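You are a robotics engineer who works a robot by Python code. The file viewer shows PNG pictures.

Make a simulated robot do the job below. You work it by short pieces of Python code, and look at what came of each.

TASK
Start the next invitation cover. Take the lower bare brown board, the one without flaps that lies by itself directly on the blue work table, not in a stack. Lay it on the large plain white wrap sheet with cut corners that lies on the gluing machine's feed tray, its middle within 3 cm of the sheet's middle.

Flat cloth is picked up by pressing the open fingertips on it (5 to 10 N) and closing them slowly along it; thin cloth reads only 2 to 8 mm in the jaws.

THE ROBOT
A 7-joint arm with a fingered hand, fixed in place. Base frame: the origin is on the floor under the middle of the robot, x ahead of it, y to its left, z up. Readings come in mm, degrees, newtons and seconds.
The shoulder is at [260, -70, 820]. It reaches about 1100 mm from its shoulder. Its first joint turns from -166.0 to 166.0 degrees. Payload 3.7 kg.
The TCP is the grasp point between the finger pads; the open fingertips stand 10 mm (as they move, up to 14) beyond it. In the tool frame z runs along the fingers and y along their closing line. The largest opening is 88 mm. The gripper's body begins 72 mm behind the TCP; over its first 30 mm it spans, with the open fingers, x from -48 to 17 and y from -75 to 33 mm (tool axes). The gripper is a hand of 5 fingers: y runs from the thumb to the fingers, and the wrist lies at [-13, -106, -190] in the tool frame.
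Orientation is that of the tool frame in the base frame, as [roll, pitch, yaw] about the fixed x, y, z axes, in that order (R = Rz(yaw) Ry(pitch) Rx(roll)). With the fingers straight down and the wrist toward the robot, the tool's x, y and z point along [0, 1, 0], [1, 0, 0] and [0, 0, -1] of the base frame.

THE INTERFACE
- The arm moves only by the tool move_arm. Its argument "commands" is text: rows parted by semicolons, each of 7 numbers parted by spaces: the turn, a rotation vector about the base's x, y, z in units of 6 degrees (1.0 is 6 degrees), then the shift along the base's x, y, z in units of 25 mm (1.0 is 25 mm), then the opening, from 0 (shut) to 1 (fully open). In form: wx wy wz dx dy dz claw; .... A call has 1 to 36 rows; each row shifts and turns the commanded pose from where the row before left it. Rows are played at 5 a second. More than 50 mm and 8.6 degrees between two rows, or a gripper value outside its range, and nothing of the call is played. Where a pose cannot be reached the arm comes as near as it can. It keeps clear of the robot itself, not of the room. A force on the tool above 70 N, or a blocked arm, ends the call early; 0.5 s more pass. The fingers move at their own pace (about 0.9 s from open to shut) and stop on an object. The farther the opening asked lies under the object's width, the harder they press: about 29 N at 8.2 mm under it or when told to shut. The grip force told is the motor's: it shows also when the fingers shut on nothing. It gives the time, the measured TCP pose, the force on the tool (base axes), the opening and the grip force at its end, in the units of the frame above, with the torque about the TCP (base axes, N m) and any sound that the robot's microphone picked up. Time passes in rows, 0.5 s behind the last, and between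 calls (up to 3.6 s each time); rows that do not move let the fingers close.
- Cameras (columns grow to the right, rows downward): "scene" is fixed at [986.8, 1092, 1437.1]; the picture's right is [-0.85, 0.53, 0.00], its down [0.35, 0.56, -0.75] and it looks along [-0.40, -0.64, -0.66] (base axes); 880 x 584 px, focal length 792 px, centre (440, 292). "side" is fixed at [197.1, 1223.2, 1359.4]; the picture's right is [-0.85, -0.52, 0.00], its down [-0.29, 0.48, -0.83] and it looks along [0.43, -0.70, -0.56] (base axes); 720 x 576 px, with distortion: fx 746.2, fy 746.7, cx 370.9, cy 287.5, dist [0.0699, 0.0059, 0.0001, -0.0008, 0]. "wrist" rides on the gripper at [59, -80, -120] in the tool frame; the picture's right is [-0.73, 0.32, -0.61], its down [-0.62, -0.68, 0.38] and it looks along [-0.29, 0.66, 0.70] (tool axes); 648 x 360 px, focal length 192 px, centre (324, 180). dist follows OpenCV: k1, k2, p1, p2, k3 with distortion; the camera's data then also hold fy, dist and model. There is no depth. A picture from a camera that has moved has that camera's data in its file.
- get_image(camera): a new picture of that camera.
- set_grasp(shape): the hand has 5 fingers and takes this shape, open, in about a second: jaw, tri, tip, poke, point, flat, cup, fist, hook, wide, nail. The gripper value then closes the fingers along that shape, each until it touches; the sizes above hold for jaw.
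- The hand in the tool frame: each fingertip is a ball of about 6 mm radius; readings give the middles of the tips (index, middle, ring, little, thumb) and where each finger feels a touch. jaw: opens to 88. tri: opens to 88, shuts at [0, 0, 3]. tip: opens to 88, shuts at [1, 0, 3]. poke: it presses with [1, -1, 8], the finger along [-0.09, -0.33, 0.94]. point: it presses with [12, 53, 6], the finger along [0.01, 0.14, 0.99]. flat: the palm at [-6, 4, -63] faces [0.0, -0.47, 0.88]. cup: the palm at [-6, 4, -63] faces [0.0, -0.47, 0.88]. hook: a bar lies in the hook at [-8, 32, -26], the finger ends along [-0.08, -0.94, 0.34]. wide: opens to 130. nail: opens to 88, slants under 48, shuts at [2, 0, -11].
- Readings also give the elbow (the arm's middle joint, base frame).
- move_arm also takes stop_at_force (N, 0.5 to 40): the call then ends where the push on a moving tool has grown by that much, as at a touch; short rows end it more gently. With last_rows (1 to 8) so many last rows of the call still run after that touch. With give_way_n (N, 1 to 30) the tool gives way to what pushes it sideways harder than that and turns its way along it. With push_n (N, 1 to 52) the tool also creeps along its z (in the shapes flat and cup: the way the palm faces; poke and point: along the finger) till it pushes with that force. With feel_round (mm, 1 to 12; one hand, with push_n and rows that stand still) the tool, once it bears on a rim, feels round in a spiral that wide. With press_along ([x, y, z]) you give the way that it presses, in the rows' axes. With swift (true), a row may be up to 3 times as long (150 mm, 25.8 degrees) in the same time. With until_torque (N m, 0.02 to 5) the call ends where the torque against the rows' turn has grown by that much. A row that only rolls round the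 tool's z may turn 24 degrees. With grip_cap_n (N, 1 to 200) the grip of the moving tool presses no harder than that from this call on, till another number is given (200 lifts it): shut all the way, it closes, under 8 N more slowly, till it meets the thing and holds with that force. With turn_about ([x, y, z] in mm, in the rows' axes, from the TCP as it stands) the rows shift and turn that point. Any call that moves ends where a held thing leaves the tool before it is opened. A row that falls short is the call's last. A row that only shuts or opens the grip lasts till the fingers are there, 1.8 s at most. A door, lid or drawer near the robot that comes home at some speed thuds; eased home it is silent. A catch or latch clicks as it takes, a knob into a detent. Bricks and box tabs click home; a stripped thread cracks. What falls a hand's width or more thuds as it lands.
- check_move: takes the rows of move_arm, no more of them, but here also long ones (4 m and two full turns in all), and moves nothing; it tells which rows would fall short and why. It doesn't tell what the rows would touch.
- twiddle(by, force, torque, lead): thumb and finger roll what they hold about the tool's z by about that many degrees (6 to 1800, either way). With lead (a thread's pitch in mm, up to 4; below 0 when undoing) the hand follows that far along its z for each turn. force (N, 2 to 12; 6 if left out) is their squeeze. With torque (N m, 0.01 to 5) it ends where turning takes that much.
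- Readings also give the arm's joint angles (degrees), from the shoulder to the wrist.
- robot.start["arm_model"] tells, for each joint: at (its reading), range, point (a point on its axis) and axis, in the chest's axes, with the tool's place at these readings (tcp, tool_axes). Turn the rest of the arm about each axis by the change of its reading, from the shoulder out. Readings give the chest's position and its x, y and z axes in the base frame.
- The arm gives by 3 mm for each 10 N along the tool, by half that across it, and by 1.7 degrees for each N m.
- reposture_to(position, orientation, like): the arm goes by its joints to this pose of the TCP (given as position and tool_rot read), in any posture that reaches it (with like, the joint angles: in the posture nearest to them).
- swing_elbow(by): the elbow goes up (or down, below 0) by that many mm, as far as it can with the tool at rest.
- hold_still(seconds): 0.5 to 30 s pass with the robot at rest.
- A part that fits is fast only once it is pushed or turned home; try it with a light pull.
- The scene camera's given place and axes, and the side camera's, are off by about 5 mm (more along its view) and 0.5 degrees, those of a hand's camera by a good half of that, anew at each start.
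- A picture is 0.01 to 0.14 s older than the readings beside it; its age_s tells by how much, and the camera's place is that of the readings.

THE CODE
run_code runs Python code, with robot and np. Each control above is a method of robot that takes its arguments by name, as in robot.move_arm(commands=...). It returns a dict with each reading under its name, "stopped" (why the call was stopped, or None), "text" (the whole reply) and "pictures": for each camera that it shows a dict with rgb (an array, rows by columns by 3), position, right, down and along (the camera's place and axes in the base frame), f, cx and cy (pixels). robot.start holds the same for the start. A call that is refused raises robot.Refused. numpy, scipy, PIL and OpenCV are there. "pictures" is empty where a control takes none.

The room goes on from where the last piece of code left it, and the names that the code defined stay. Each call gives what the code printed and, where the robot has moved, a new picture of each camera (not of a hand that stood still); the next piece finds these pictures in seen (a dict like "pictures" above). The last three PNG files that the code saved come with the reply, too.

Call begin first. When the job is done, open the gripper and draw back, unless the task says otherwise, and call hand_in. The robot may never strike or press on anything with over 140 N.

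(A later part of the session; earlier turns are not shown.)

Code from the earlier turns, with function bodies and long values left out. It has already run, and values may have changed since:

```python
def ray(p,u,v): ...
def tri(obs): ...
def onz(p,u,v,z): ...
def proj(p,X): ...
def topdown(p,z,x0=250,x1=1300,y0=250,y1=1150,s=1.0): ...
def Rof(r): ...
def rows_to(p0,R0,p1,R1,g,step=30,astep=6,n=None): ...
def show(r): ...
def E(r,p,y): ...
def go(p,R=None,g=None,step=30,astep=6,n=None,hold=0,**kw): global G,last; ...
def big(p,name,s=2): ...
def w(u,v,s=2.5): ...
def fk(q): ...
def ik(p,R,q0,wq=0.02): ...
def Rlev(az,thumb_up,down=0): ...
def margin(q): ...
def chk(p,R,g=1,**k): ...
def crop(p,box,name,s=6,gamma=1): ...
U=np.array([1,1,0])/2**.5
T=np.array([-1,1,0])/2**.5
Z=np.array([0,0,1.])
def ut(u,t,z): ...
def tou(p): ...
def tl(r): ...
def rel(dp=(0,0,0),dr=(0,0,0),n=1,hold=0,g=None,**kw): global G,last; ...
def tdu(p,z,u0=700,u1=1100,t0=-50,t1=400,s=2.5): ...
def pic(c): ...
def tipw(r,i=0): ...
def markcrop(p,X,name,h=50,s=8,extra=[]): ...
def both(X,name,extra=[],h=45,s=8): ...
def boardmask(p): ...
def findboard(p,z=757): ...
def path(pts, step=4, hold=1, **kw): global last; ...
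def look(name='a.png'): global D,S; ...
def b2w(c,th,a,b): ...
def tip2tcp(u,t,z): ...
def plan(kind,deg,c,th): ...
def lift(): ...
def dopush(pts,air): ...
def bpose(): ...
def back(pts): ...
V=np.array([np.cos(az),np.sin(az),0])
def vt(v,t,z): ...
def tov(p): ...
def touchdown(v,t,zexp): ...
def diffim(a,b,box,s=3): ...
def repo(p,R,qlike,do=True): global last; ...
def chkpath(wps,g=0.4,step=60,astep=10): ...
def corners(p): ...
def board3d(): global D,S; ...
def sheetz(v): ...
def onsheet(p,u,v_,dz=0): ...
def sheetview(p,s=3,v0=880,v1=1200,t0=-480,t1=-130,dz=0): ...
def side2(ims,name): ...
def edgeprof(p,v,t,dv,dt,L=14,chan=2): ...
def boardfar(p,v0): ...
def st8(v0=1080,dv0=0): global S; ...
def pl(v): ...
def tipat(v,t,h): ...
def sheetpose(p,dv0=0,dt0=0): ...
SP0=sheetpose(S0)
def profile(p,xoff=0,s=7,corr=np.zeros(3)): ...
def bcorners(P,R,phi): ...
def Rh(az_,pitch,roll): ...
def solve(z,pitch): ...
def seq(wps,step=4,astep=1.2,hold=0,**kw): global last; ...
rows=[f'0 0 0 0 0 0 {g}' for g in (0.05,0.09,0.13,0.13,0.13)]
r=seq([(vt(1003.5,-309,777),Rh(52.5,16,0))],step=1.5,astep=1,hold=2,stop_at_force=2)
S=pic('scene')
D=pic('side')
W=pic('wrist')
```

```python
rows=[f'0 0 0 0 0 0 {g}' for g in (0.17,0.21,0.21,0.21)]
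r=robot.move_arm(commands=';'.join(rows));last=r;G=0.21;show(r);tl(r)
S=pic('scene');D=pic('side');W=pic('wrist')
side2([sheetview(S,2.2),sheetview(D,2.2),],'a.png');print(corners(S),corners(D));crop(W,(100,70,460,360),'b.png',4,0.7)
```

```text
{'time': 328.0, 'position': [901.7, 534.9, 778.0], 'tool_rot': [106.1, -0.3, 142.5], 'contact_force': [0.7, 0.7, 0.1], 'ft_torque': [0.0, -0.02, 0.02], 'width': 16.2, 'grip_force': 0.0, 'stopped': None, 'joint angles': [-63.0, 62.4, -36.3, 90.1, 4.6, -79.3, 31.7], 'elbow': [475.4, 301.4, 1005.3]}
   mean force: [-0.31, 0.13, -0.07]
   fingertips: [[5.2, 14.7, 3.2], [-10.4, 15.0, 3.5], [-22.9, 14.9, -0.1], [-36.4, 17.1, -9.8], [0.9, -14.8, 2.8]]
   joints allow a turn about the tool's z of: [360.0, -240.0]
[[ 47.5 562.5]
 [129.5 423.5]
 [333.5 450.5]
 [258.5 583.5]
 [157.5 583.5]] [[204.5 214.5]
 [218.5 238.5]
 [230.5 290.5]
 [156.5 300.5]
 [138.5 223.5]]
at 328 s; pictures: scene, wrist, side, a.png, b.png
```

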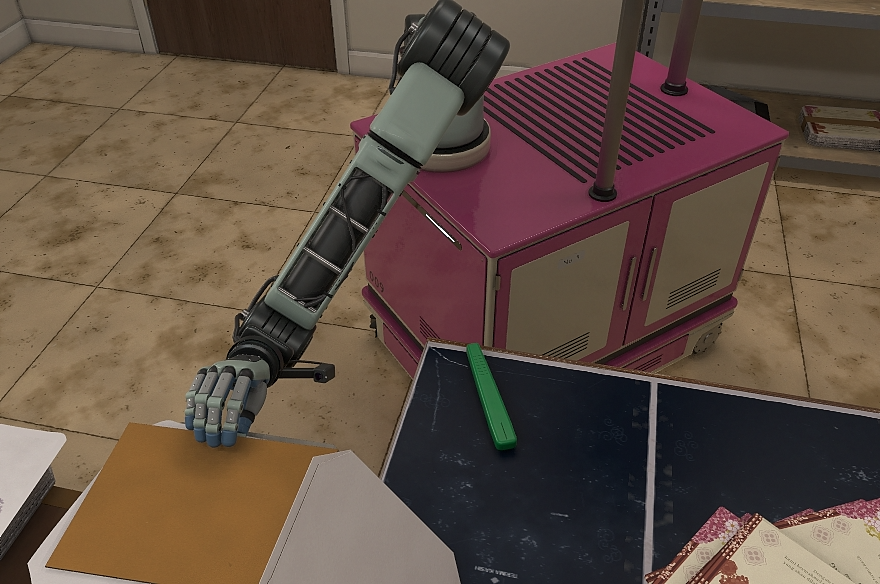

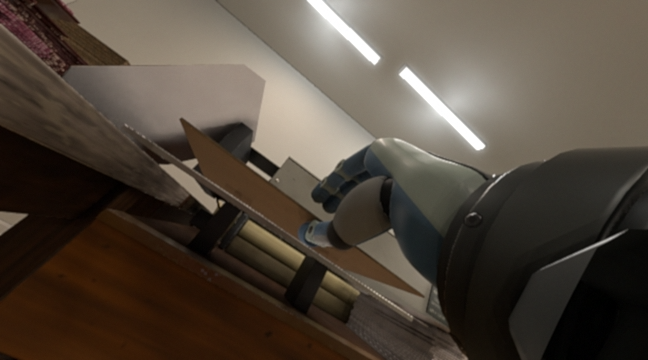

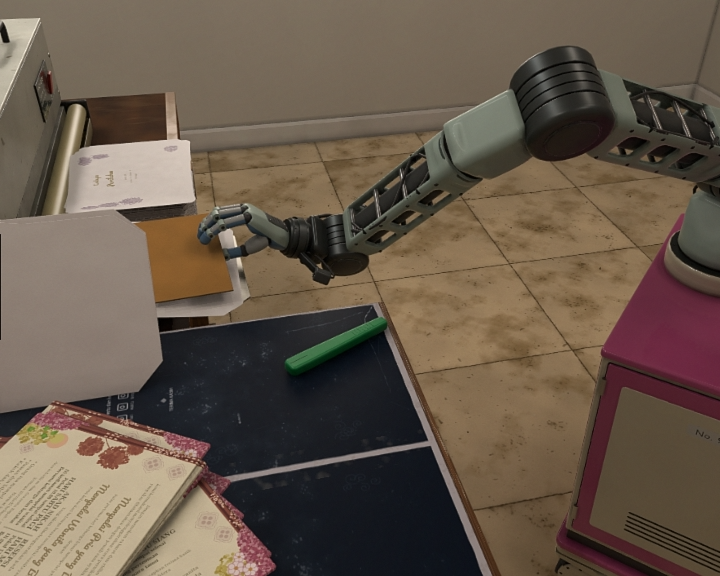

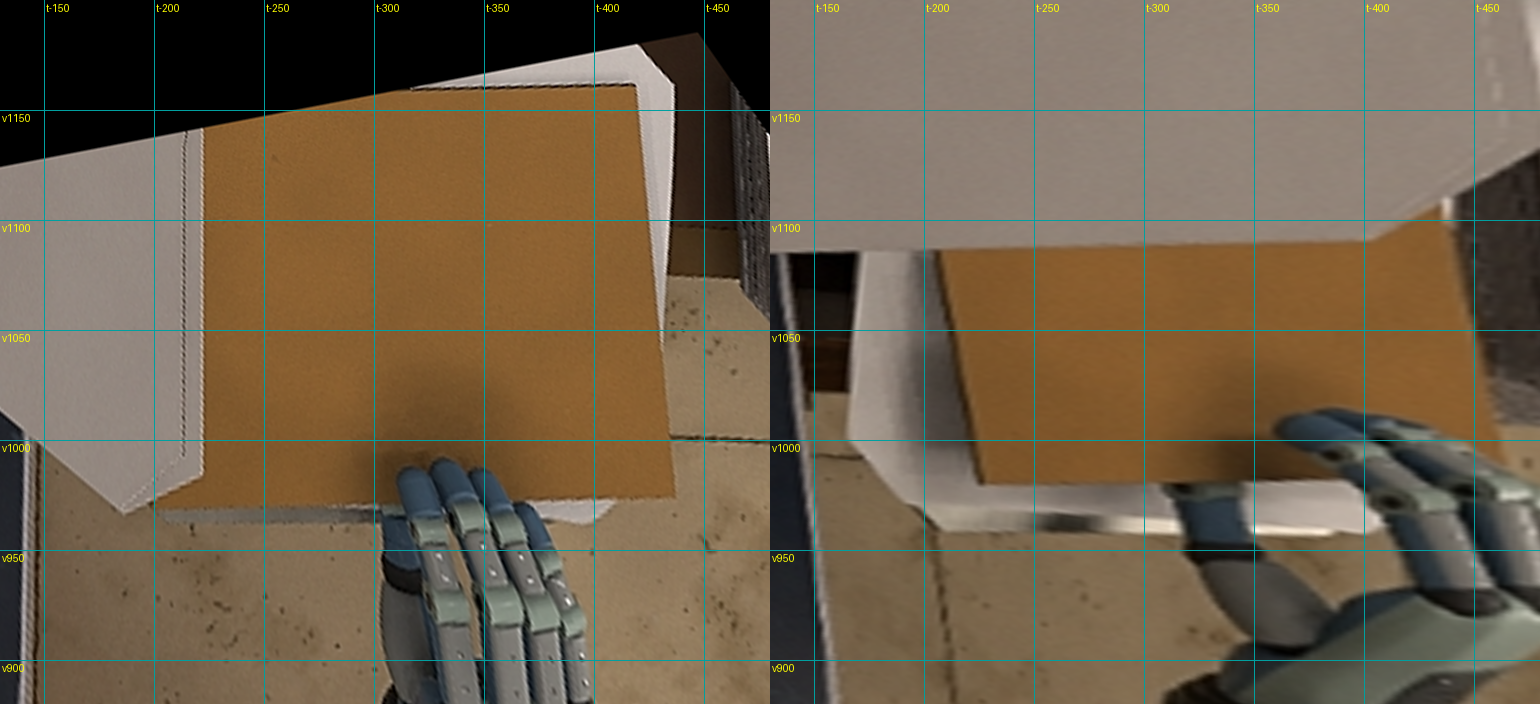

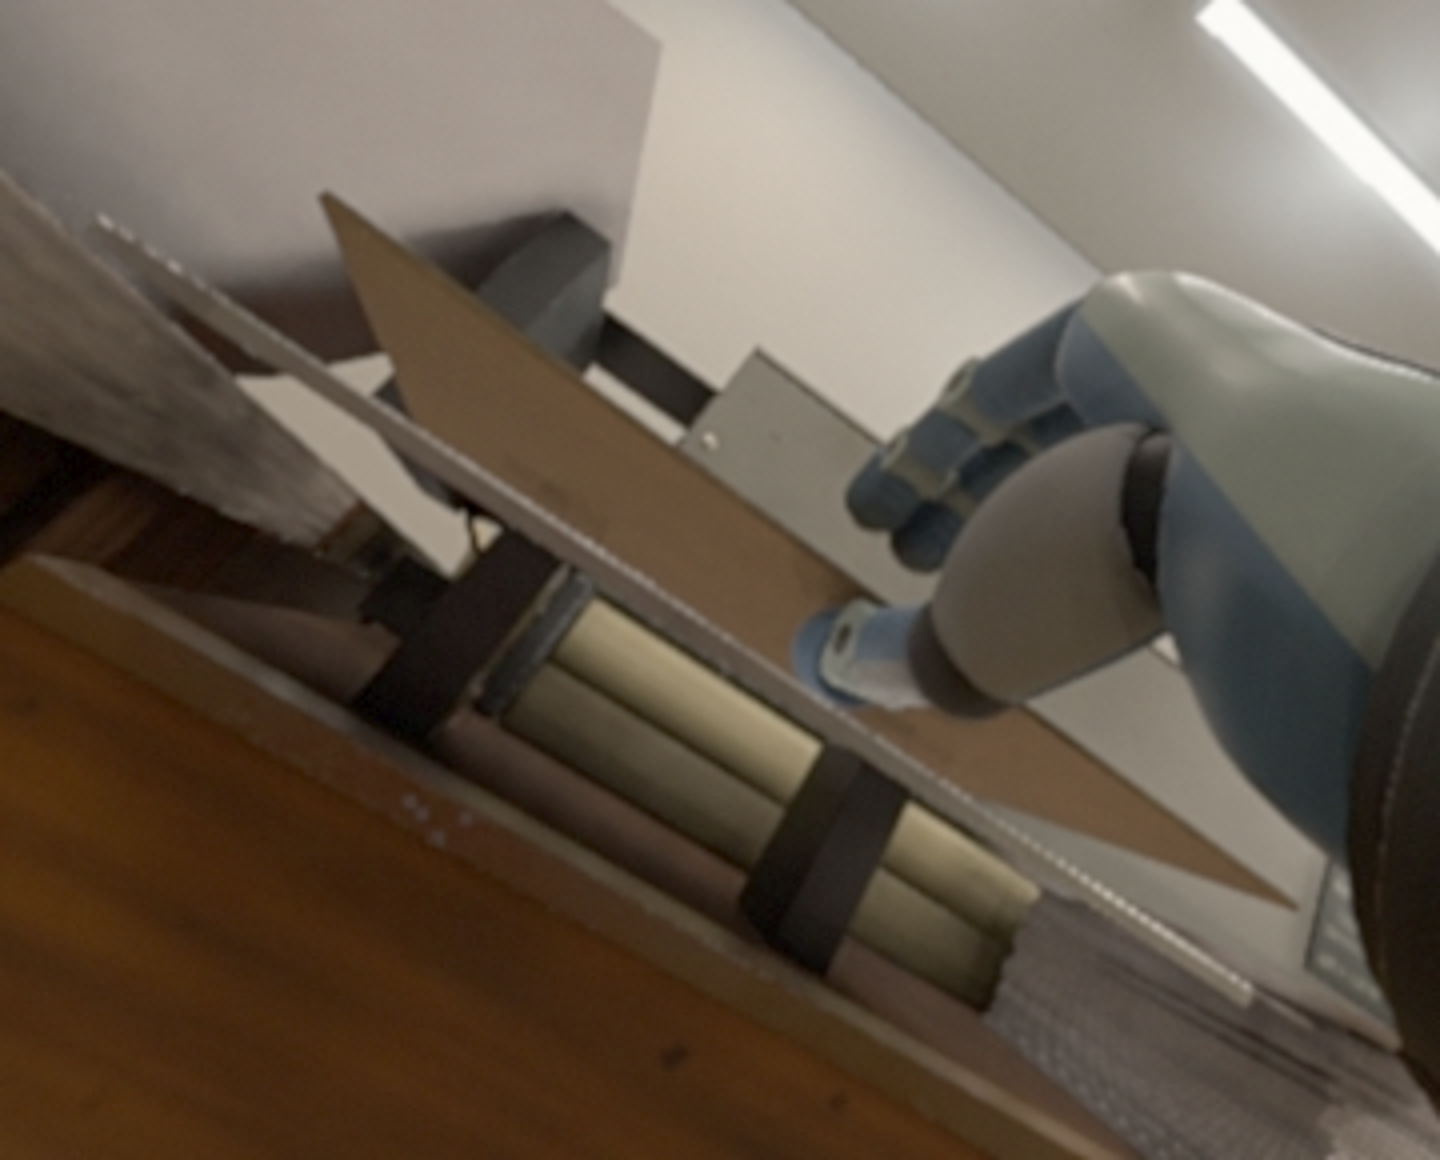

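```python
HD=np.array([np.cos(np.radians(50)),np.sin(np.radians(50)),0.126])
def farcorner(p):
    c=corners(p);c=c[np.argmin(c[:,0])];return tov(onsheet(p,*c,dz=2))[:2]
print('before',farcorner(S),sheetpose(S,13,-5)-SP0)
r=rel(dp=-8*HD,n=2,hold=1)
S=pic('scene');D=pic('side');W=pic('wrist');print('after',farcorner(S),sheetpose(S,9,-5)-SP0,tov(last['position']))
side2([sheetview(S,2.2),sheetview(D,2.2),],'a.png');crop(W,(100,70,460,360),'b.png',4,0.7)
```

```text
before [1158.2 -417.6] [14.3 -9.1]
{'time': 328.9, 'position': [896.7, 530.0, 776.6], 'tool_rot': [106.1, -0.3, 142.5], 'contact_force': [-0.5, -1.0, -0.5], 'ft_torque': [0.02, 0.0, 0.01], 'width': 20.0, 'grip_force': 0.2, 'stopped': None, 'joint angles': [-63.2, 62.0, -36.3, 91.6, 4.5, -80.3, 31.7], 'elbow': [473.4, 302.3, 1010.4]}
   fingertips: [[5.2, 14.7, 3.2], [-9.6, 15.7, 4.5], [-22.9, 14.9, -0.1], [-36.4, 17.1, -9.8], [-0.5, -17.9, 2.1]]
   touch: [-, -, -, -, [0.0, -10.9, 0.1]]
   joints allow a turn about the tool's z of: [360.0, -230.0]
after [1152.2 -415.4] [ 7.  -8.6] [ 995.  -308.3  776.6]
at 329 s; pictures: scene, wrist, side, a.png, b.png
```

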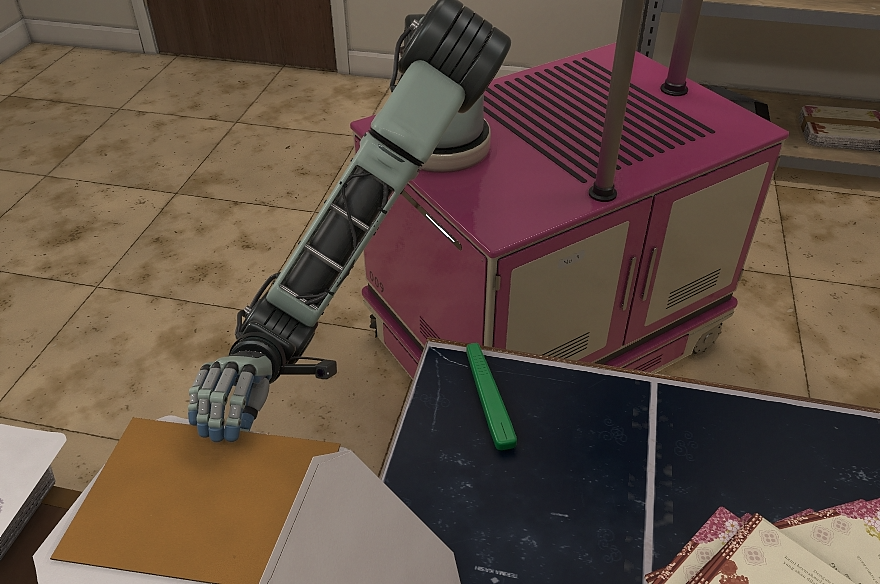

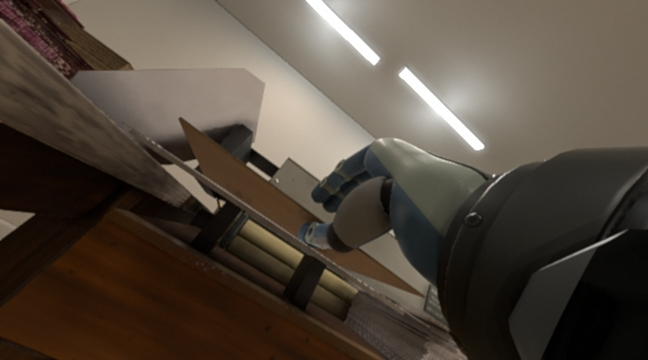

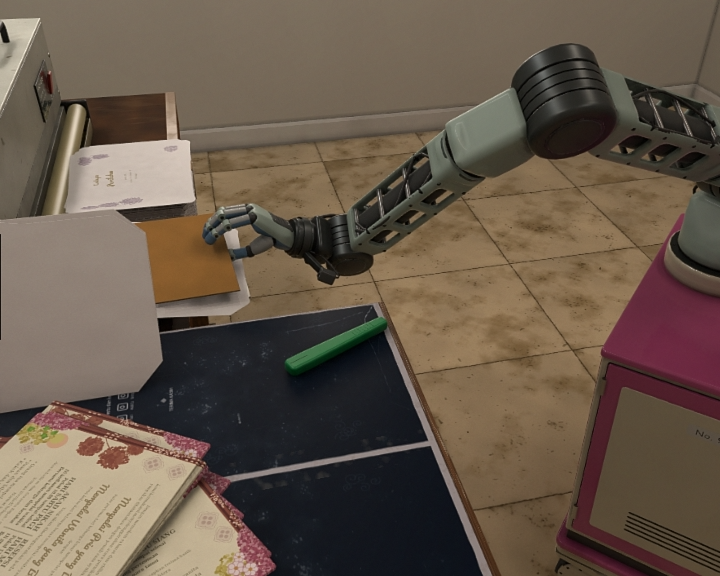

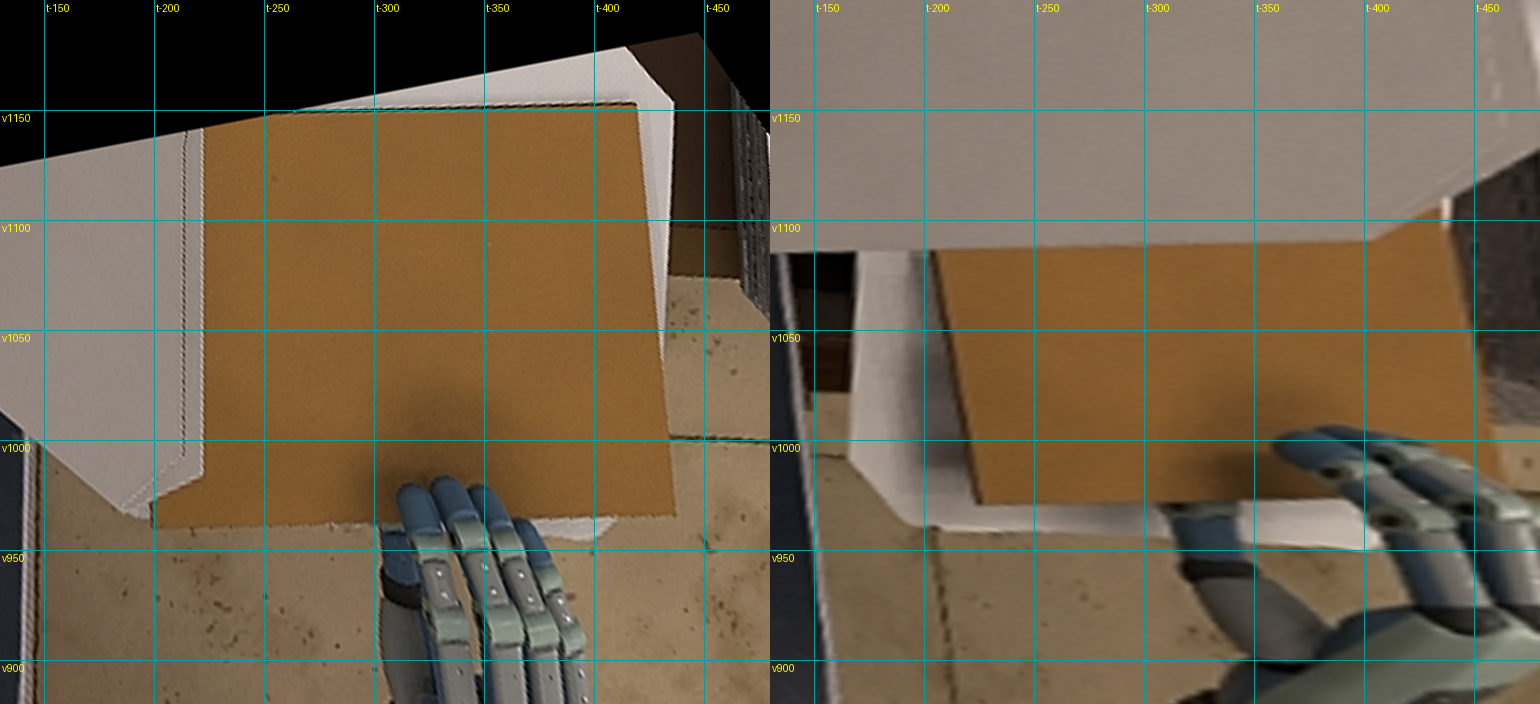

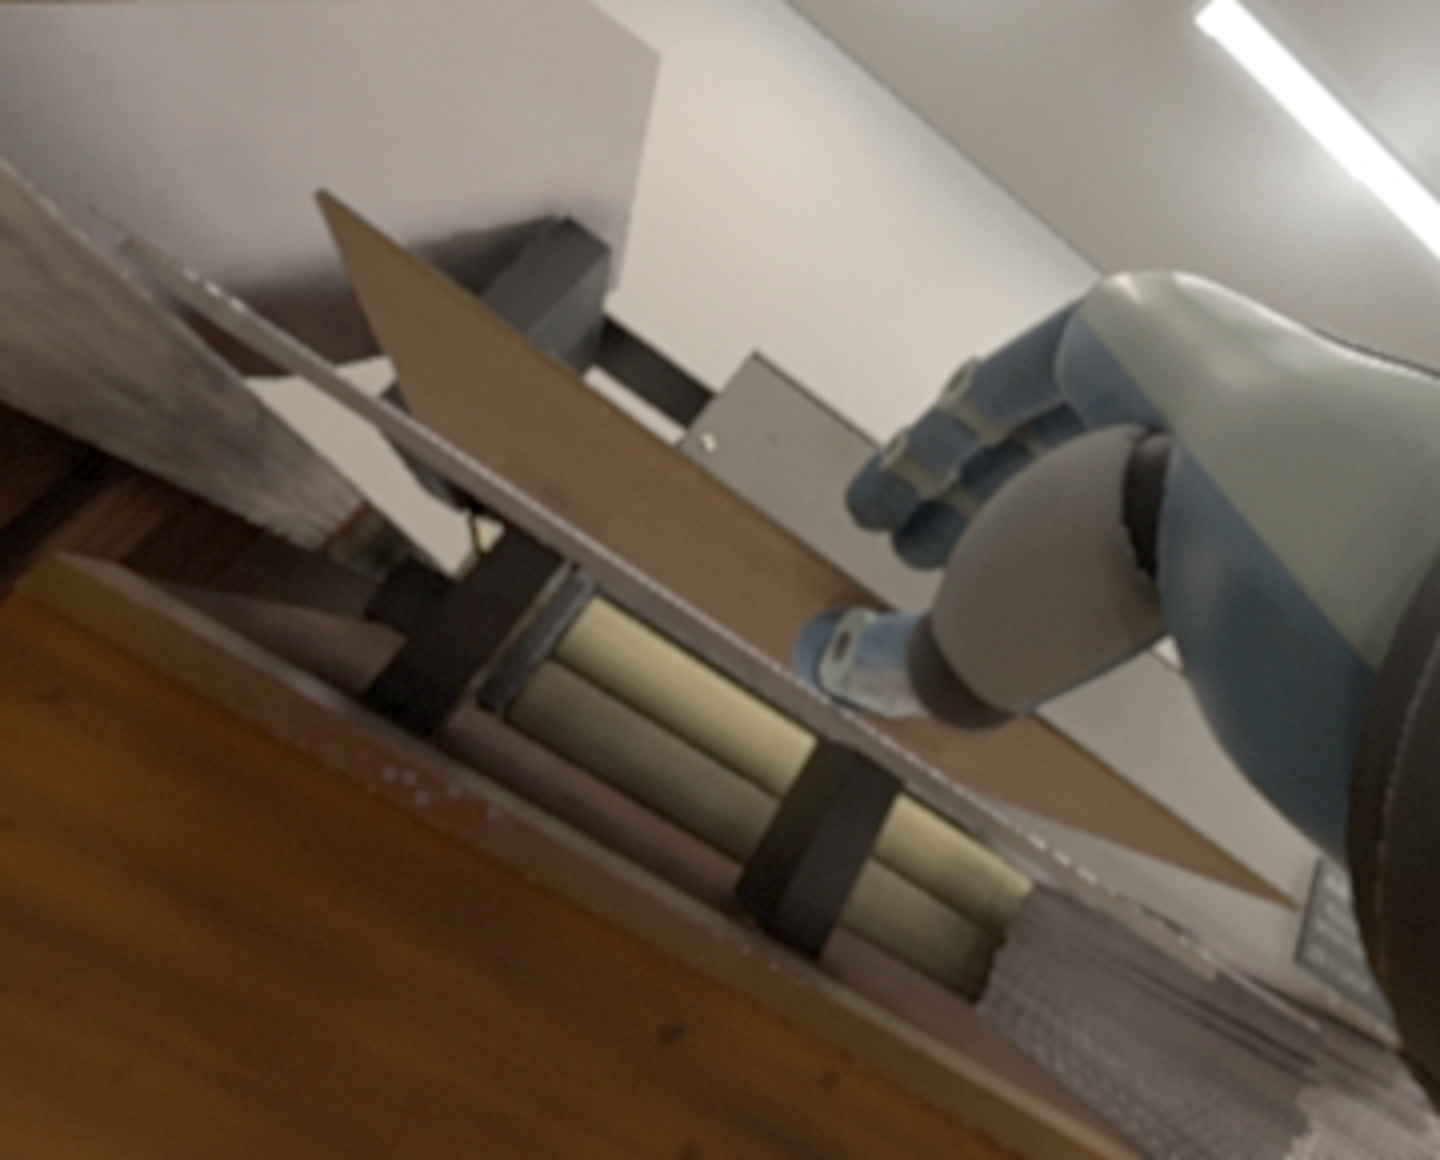

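```python
def thumbpose(v,t,h,pitch,g,az_=52):
    R=Rh(az_,pitch,0);return vt(v,t,pl(v)+h)-R.apply([0,-(6.5+44*g),2]),R
def thumbseq(wps,hold=1,**kw):
    global last,G
    rows=[];p,R=last['position'],Rof(last)
    for (v,t,h,pi,g,n) in wps:
        P,RR=thumbpose(v,t,h,pi,g)
        rr=rows_to(p,R,P,RR,G,n=n);rows+=rr;p,R=P,RR
        if g!=G:
            rows+=[f'0 0 0 0 0 0 {g:.4f}'];G=g
    rows+=[f'0 0 0 0 0 0 {G:.4f}']*hold
    r=robot.move_arm(commands=';'.join(rows),**kw);last=r;show(r);tl(r)
    tp=tov(tipw(r,4));print('thumb',tp,'h',round(tp[2]-pl(tp[0]),1));return r
tp=tov(tipw(last,4));print(tp,tp[2]-pl(tp[0]))
r=thumbseq([(993,-308,12.5,24,0.21,4),(993,-308,12.5,28,0.31,3),(993,-308,12.5,32,0.41,3),(993,-308,12.5,36,0.5,3)],stop_at_force=3)
S=pic('scene');D=pic('side');W=pic('wrist');print(farcorner(S),sheetpose(S,9,-5)-SP0)
side2([sheetview(S,2.2),sheetview(D,2.2),],'a.png');crop(W,(100,70,460,360),'b.png',4,0.7)
```

```text
[ 992.1 -308.9  758.8] 10.034357859540023
{'time': 333.1, 'position': [903.2, 540.8, 784.4], 'tool_rot': [125.8, 0.4, 141.8], 'contact_force': [-0.4, 0.2, -0.8], 'ft_torque': [0.03, 0.03, 0.01], 'width': 43.6, 'grip_force': 0.0, 'stopped': None, 'joint angles': [-65.1, 55.4, -39.3, 91.4, -10.9, -57.4, 37.7], 'elbow': [454.5, 285.0, 1059.5]}
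   mean force: [0.05, 0.17, -0.07]
   fingertips: [[5.1, 27.7, 2.2], [-9.1, 28.3, 2.6], [-23.9, 27.8, 0.0], [-36.3, 29.6, -9.8], [0.3, -29.4, 2.5]]
   joints allow a turn about the tool's z of: [70.0, -310.0]
thumb [ 992.2 -306.8  759.1] h 10.3
[1155.7 -416.2] [10.6 -8.7]
at 333 s; pictures: scene, wrist, side, a.png, b.png
```

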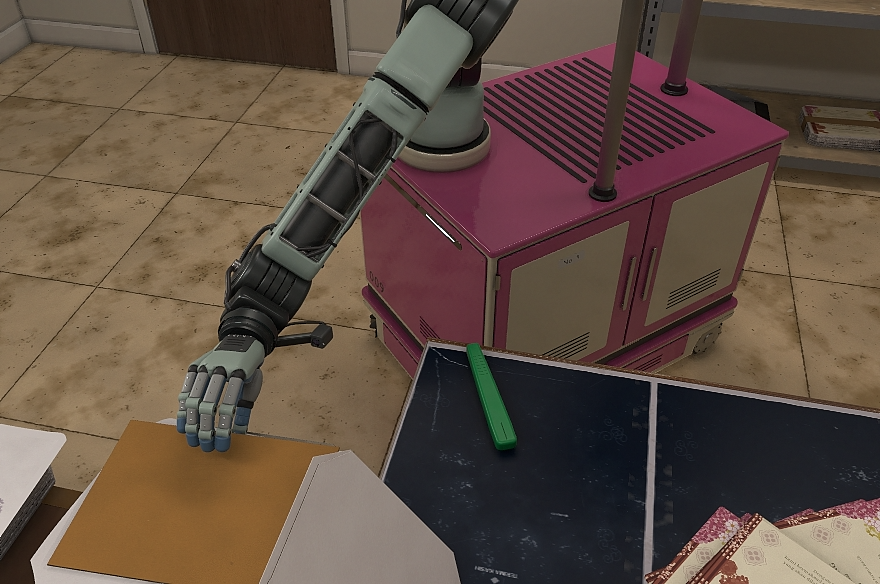

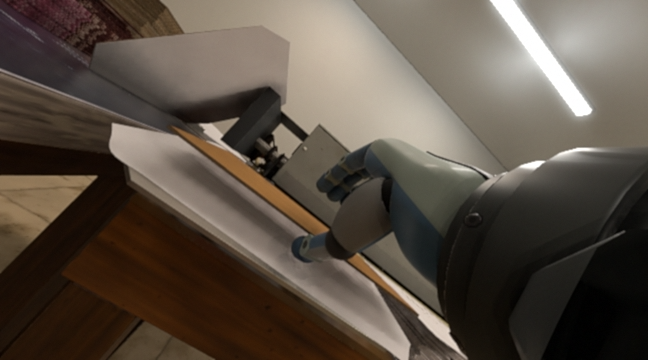

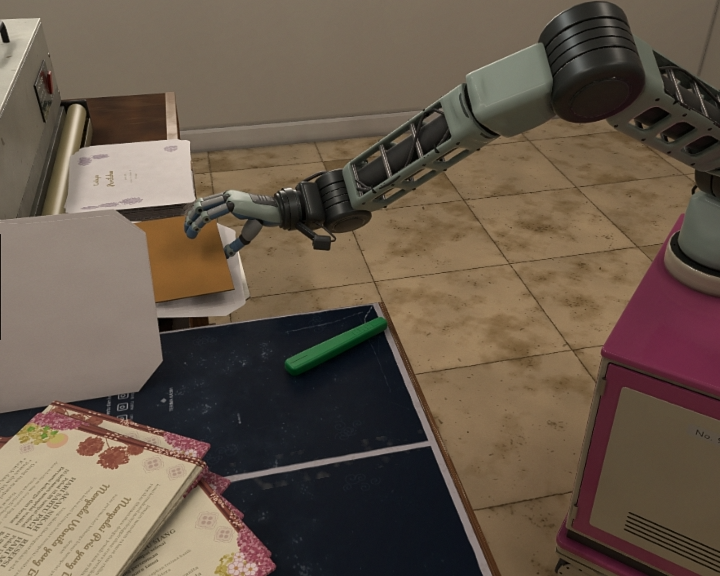

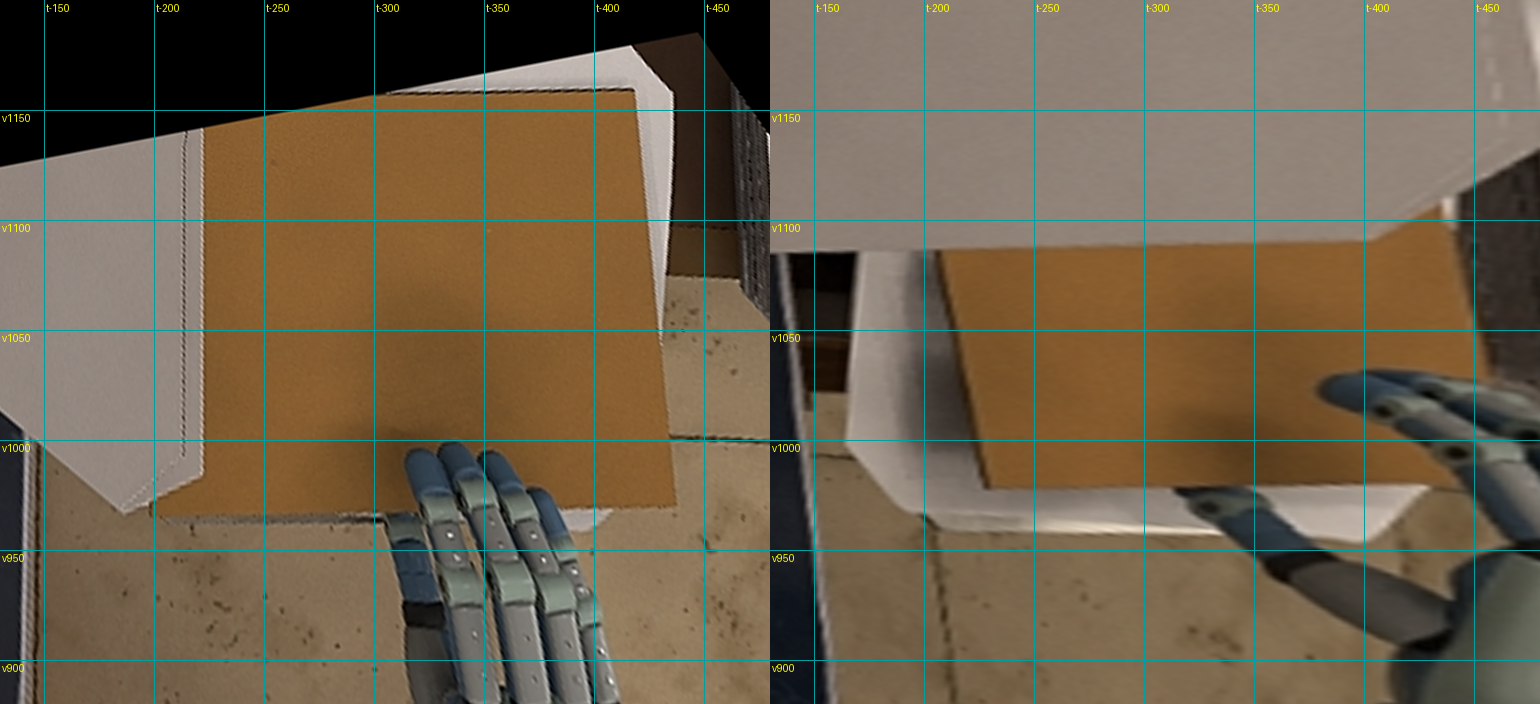

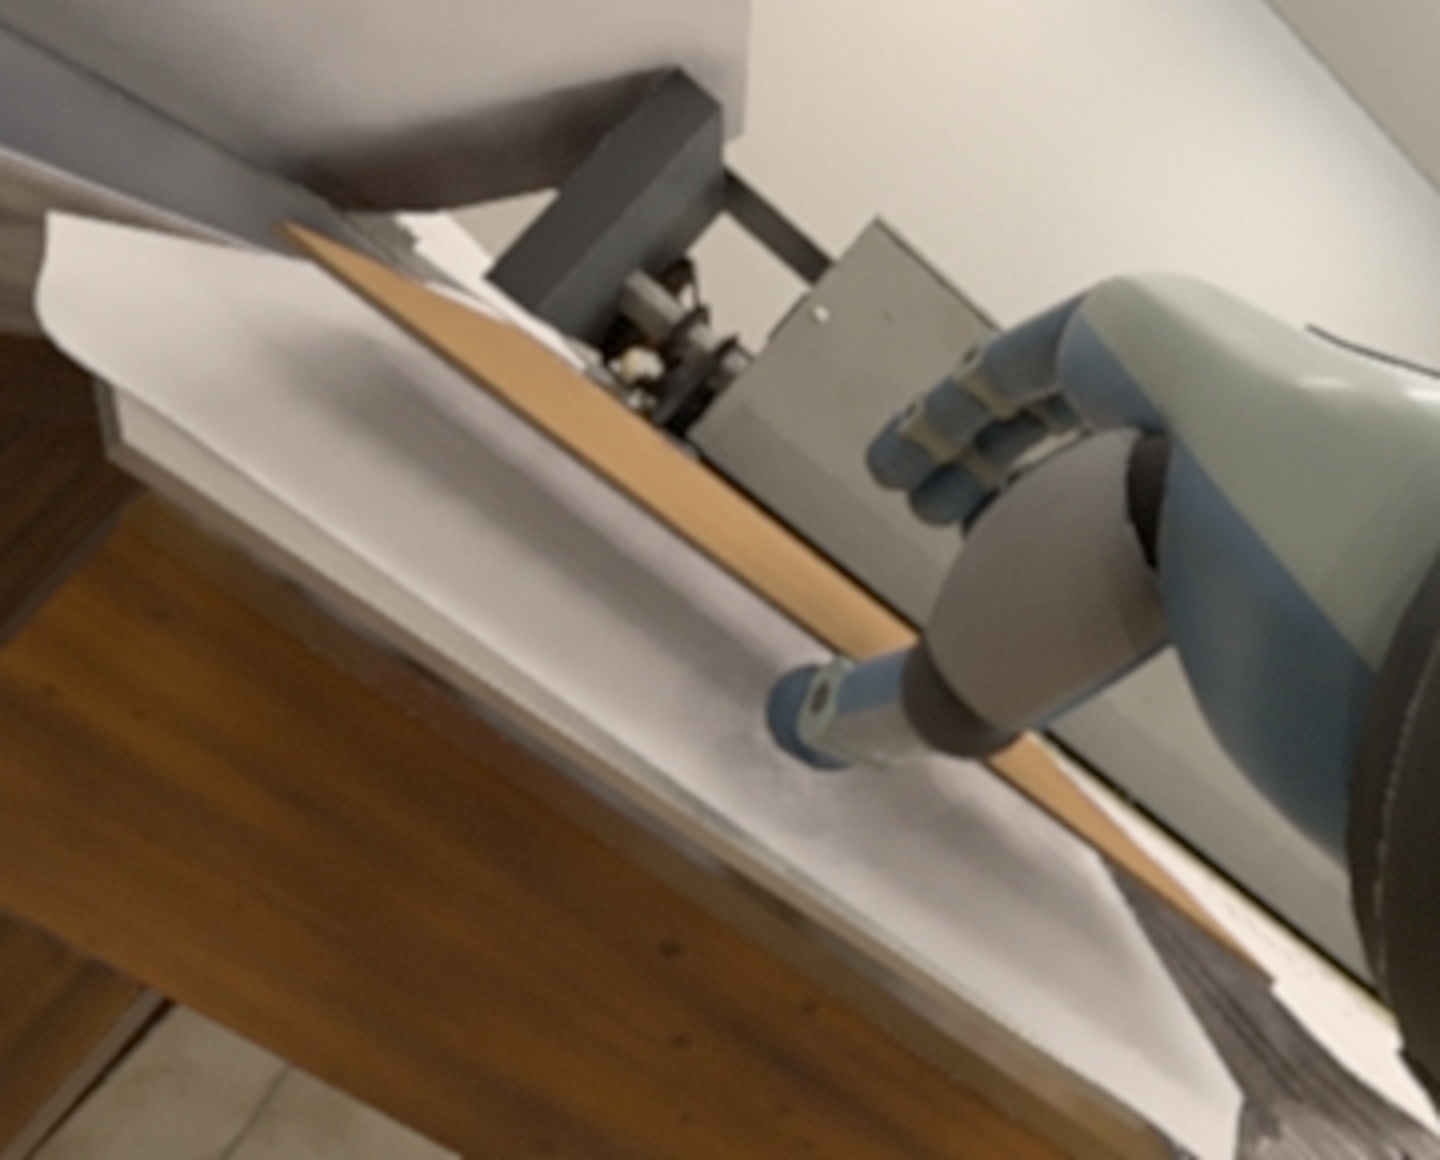

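```python
r=thumbseq([(991,-308,12,45,0.5,5),(989,-308,12,50,0.6,3),(986,-308,11.5,57,0.6,5)],stop_at_force=3,hold=2)
S=pic('scene');D=pic('side');W=pic('wrist');print(farcorner(S),sheetpose(S,9,-5)-SP0)
side2([sheetview(S,2.2),sheetview(D,2.2),],'a.png');crop(W,(100,70,460,360),'b.png',4,0.7)
```

```text
{'time': 336.7, 'position': [908.8, 543.1, 781.6], 'tool_rot': [147.2, -0.4, 141.8], 'contact_force': [1.1, -0.2, -0.5], 'ft_torque': [-0.04, 0.0, 0.02], 'width': 52.6, 'grip_force': 0.1, 'stopped': None, 'joint angles': [-61.1, 50.1, -34.1, 84.7, -40.7, -33.1, 56.6], 'elbow': [464.6, 251.0, 1093.5]}
   mean force: [-0.12, -0.11, -0.15]
   fingertips: [[5.1, 32.2, 2.9], [-8.8, 31.9, 2.5], [-22.9, 32.6, 0.3], [-36.6, 34.8, -10.7], [0.1, -33.0, 2.8]]
   joints allow a turn about the tool's z of: [160.0, -130.0]
thumb [ 986.6 -310.   761.4] h 13.3
[1163.5 -417.2] [17.5 -8. ]
at 337 s; pictures: scene, wrist, side, a.png, b.png
```

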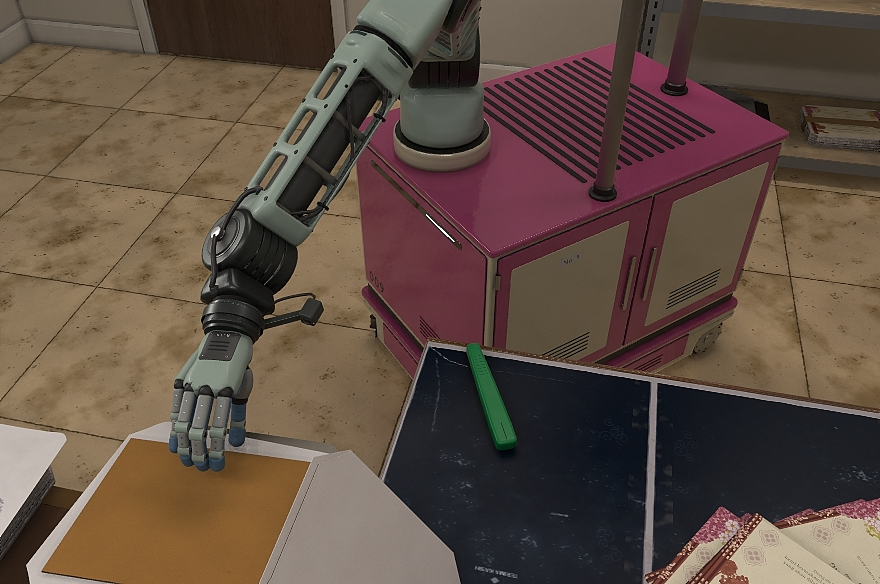

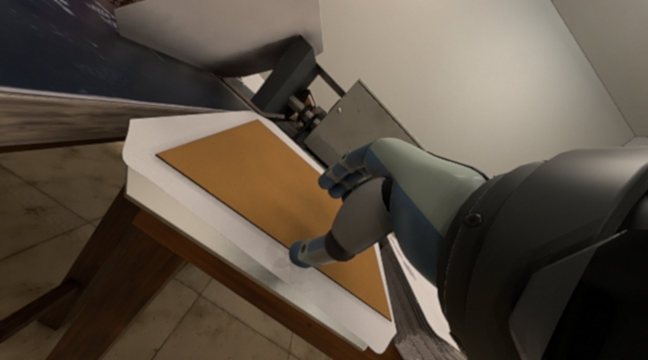

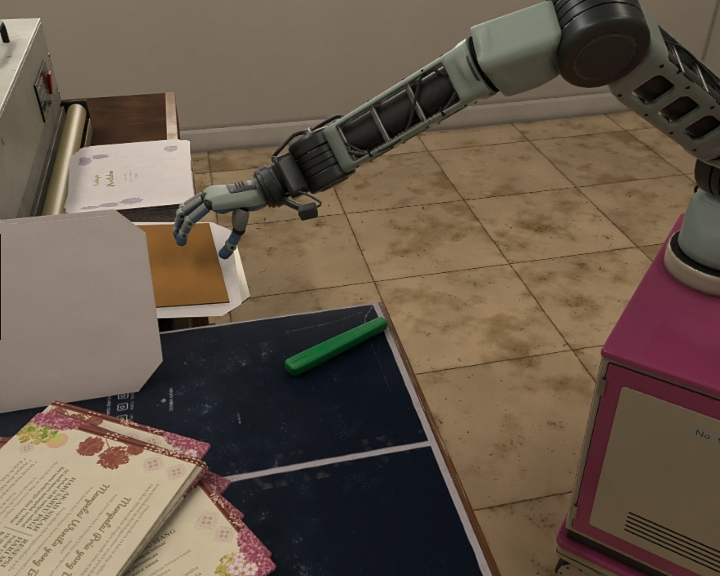

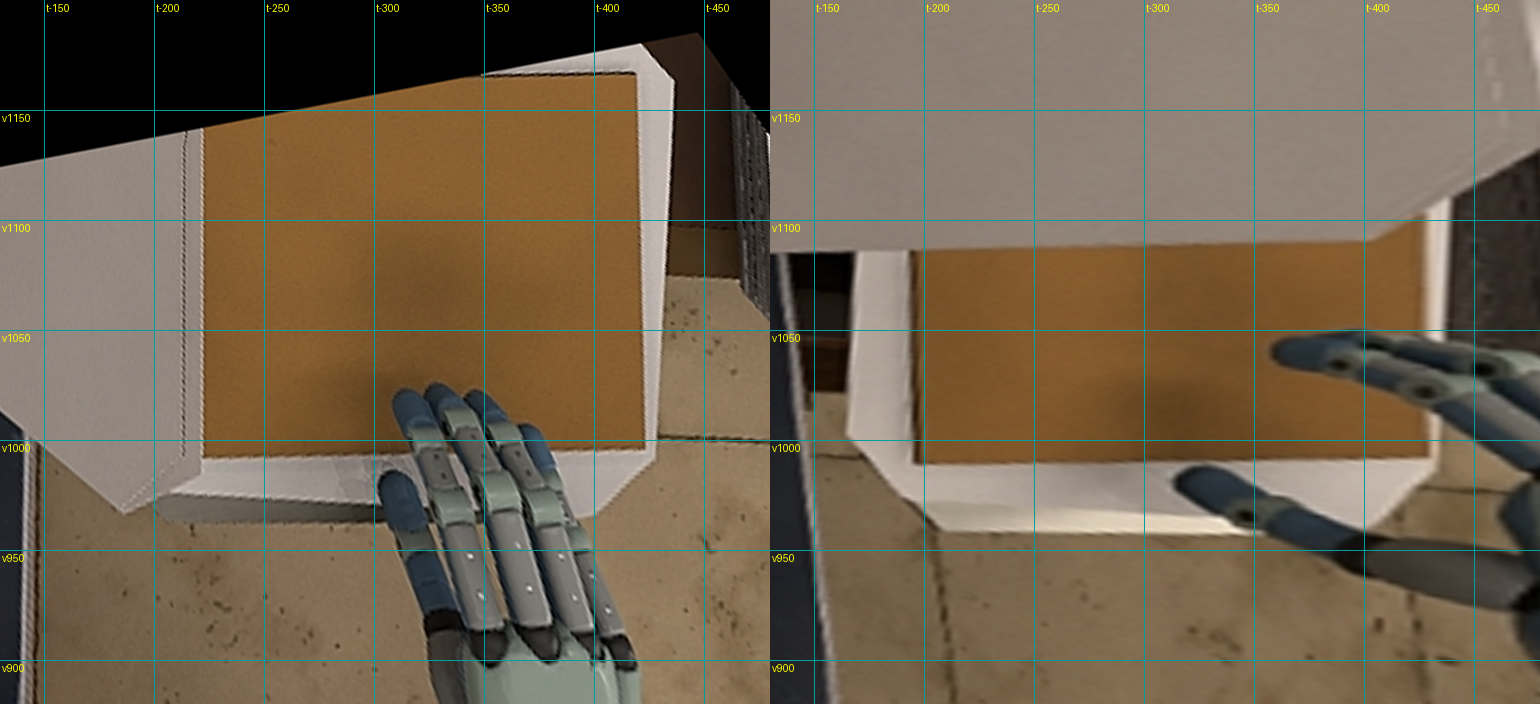

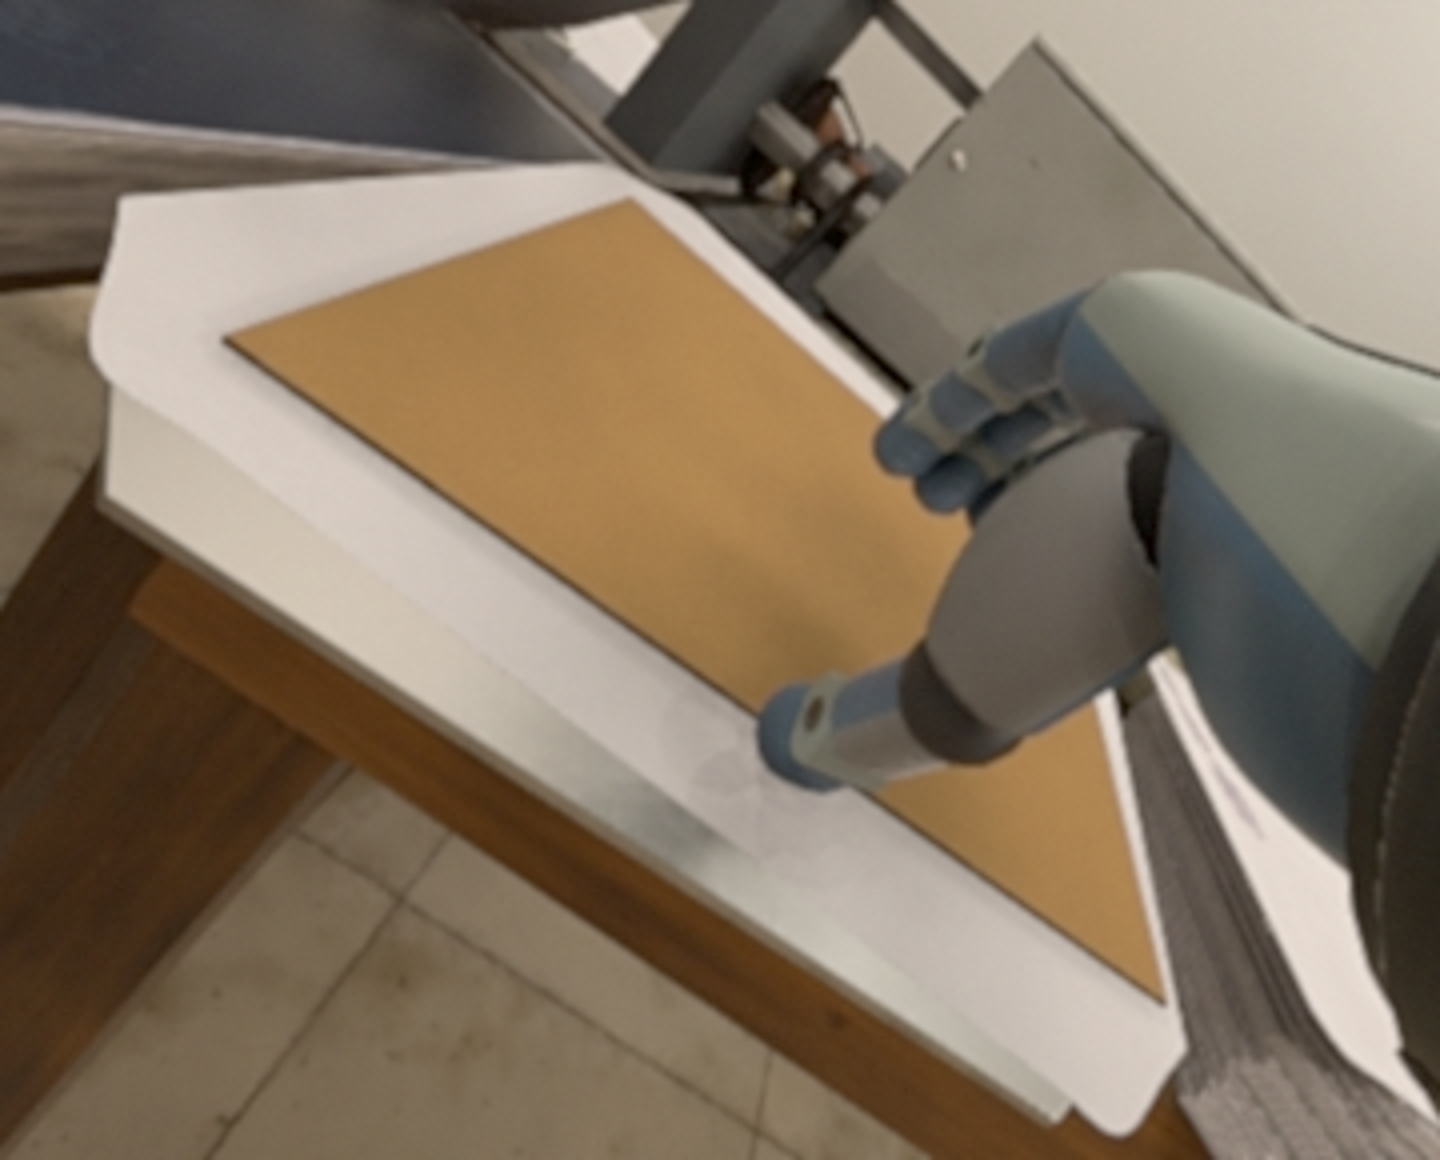

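```python
r=rel(dp=25*Z-10*V,n=4)
r=go(vt(920,-340,900),Rh(40,58,0),g=1,step=15,astep=3)
r=go(vt(900,-385,930),Rh(15,66,0),step=12,astep=3,hold=2);tl(r)
r=robot.hold_still(seconds=3);last=r
S=pic('scene');D=pic('side');W=pic('wrist');big(W,'a.png',2.5)
side2([sheetview(S,2,v1=1230),sheetview(W,2,v1=1230,dz=-3)],'b.png')
```

```text
{'time': 337.8, 'position': [901.6, 536.4, 805.2], 'tool_rot': [147.2, -0.3, 141.7], 'contact_force': [-0.2, 0.1, -0.3], 'ft_torque': [0.04, 0.01, -0.03], 'width': 52.6, 'grip_force': 0.0, 'stopped': None, 'joint angles': [-61.1, 47.1, -33.6, 86.3, -42.8, -32.1, 57.1], 'elbow': [455.7, 237.5, 1112.7]}
   fingertips: [[5.1, 32.2, 2.9], [-8.8, 31.9, 2.5], [-22.9, 32.6, 0.3], [-36.6, 34.8, -10.7], [0.1, -33.0, 2.8]]
   joints allow a turn about the tool's z of: [170.0, -130.0]
{'time': 340.1, 'position': [869.0, 452.3, 901.0], 'tool_rot': [148.2, 0.0, 130.0], 'contact_force': [0.4, -0.5, 0.0], 'ft_torque': [0.01, 0.03, 0.0], 'width': 82.0, 'grip_force': 0.1, 'stopped': None, 'joint angles': [-68.5, 32.7, -40.3, 98.4, -40.1, -21.4, 55.1], 'elbow': [386.7, 179.3, 1196.0]}
{'time': 342.3, 'position': [890.2, 409.3, 929.6], 'tool_rot': [155.7, 0.0, 105.2], 'contact_force': [0.3, -0.2, -0.2], 'ft_torque': [0.0, -0.01, 0.03], 'width': 82.0, 'grip_force': 0.1, 'stopped': None, 'joint angles': [-73.3, 32.6, -45.0, 92.4, -31.5, 7.8, 59.4], 'elbow': [368.9, 186.2, 1199.6]}
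   mean force: [0.16, 0.08, 0.45]
   fingertips: [[4.5, 47.7, 3.6], [-8.8, 48.8, 4.7], [-23.2, 50.8, 1.5], [-35.8, 47.4, -16.0], [-0.2, -49.9, 1.6]]
   joints allow a turn about the tool's z of: [150.0, -20.0]
at 345 s; pictures: scene, wrist, side, a.png, b.png
```

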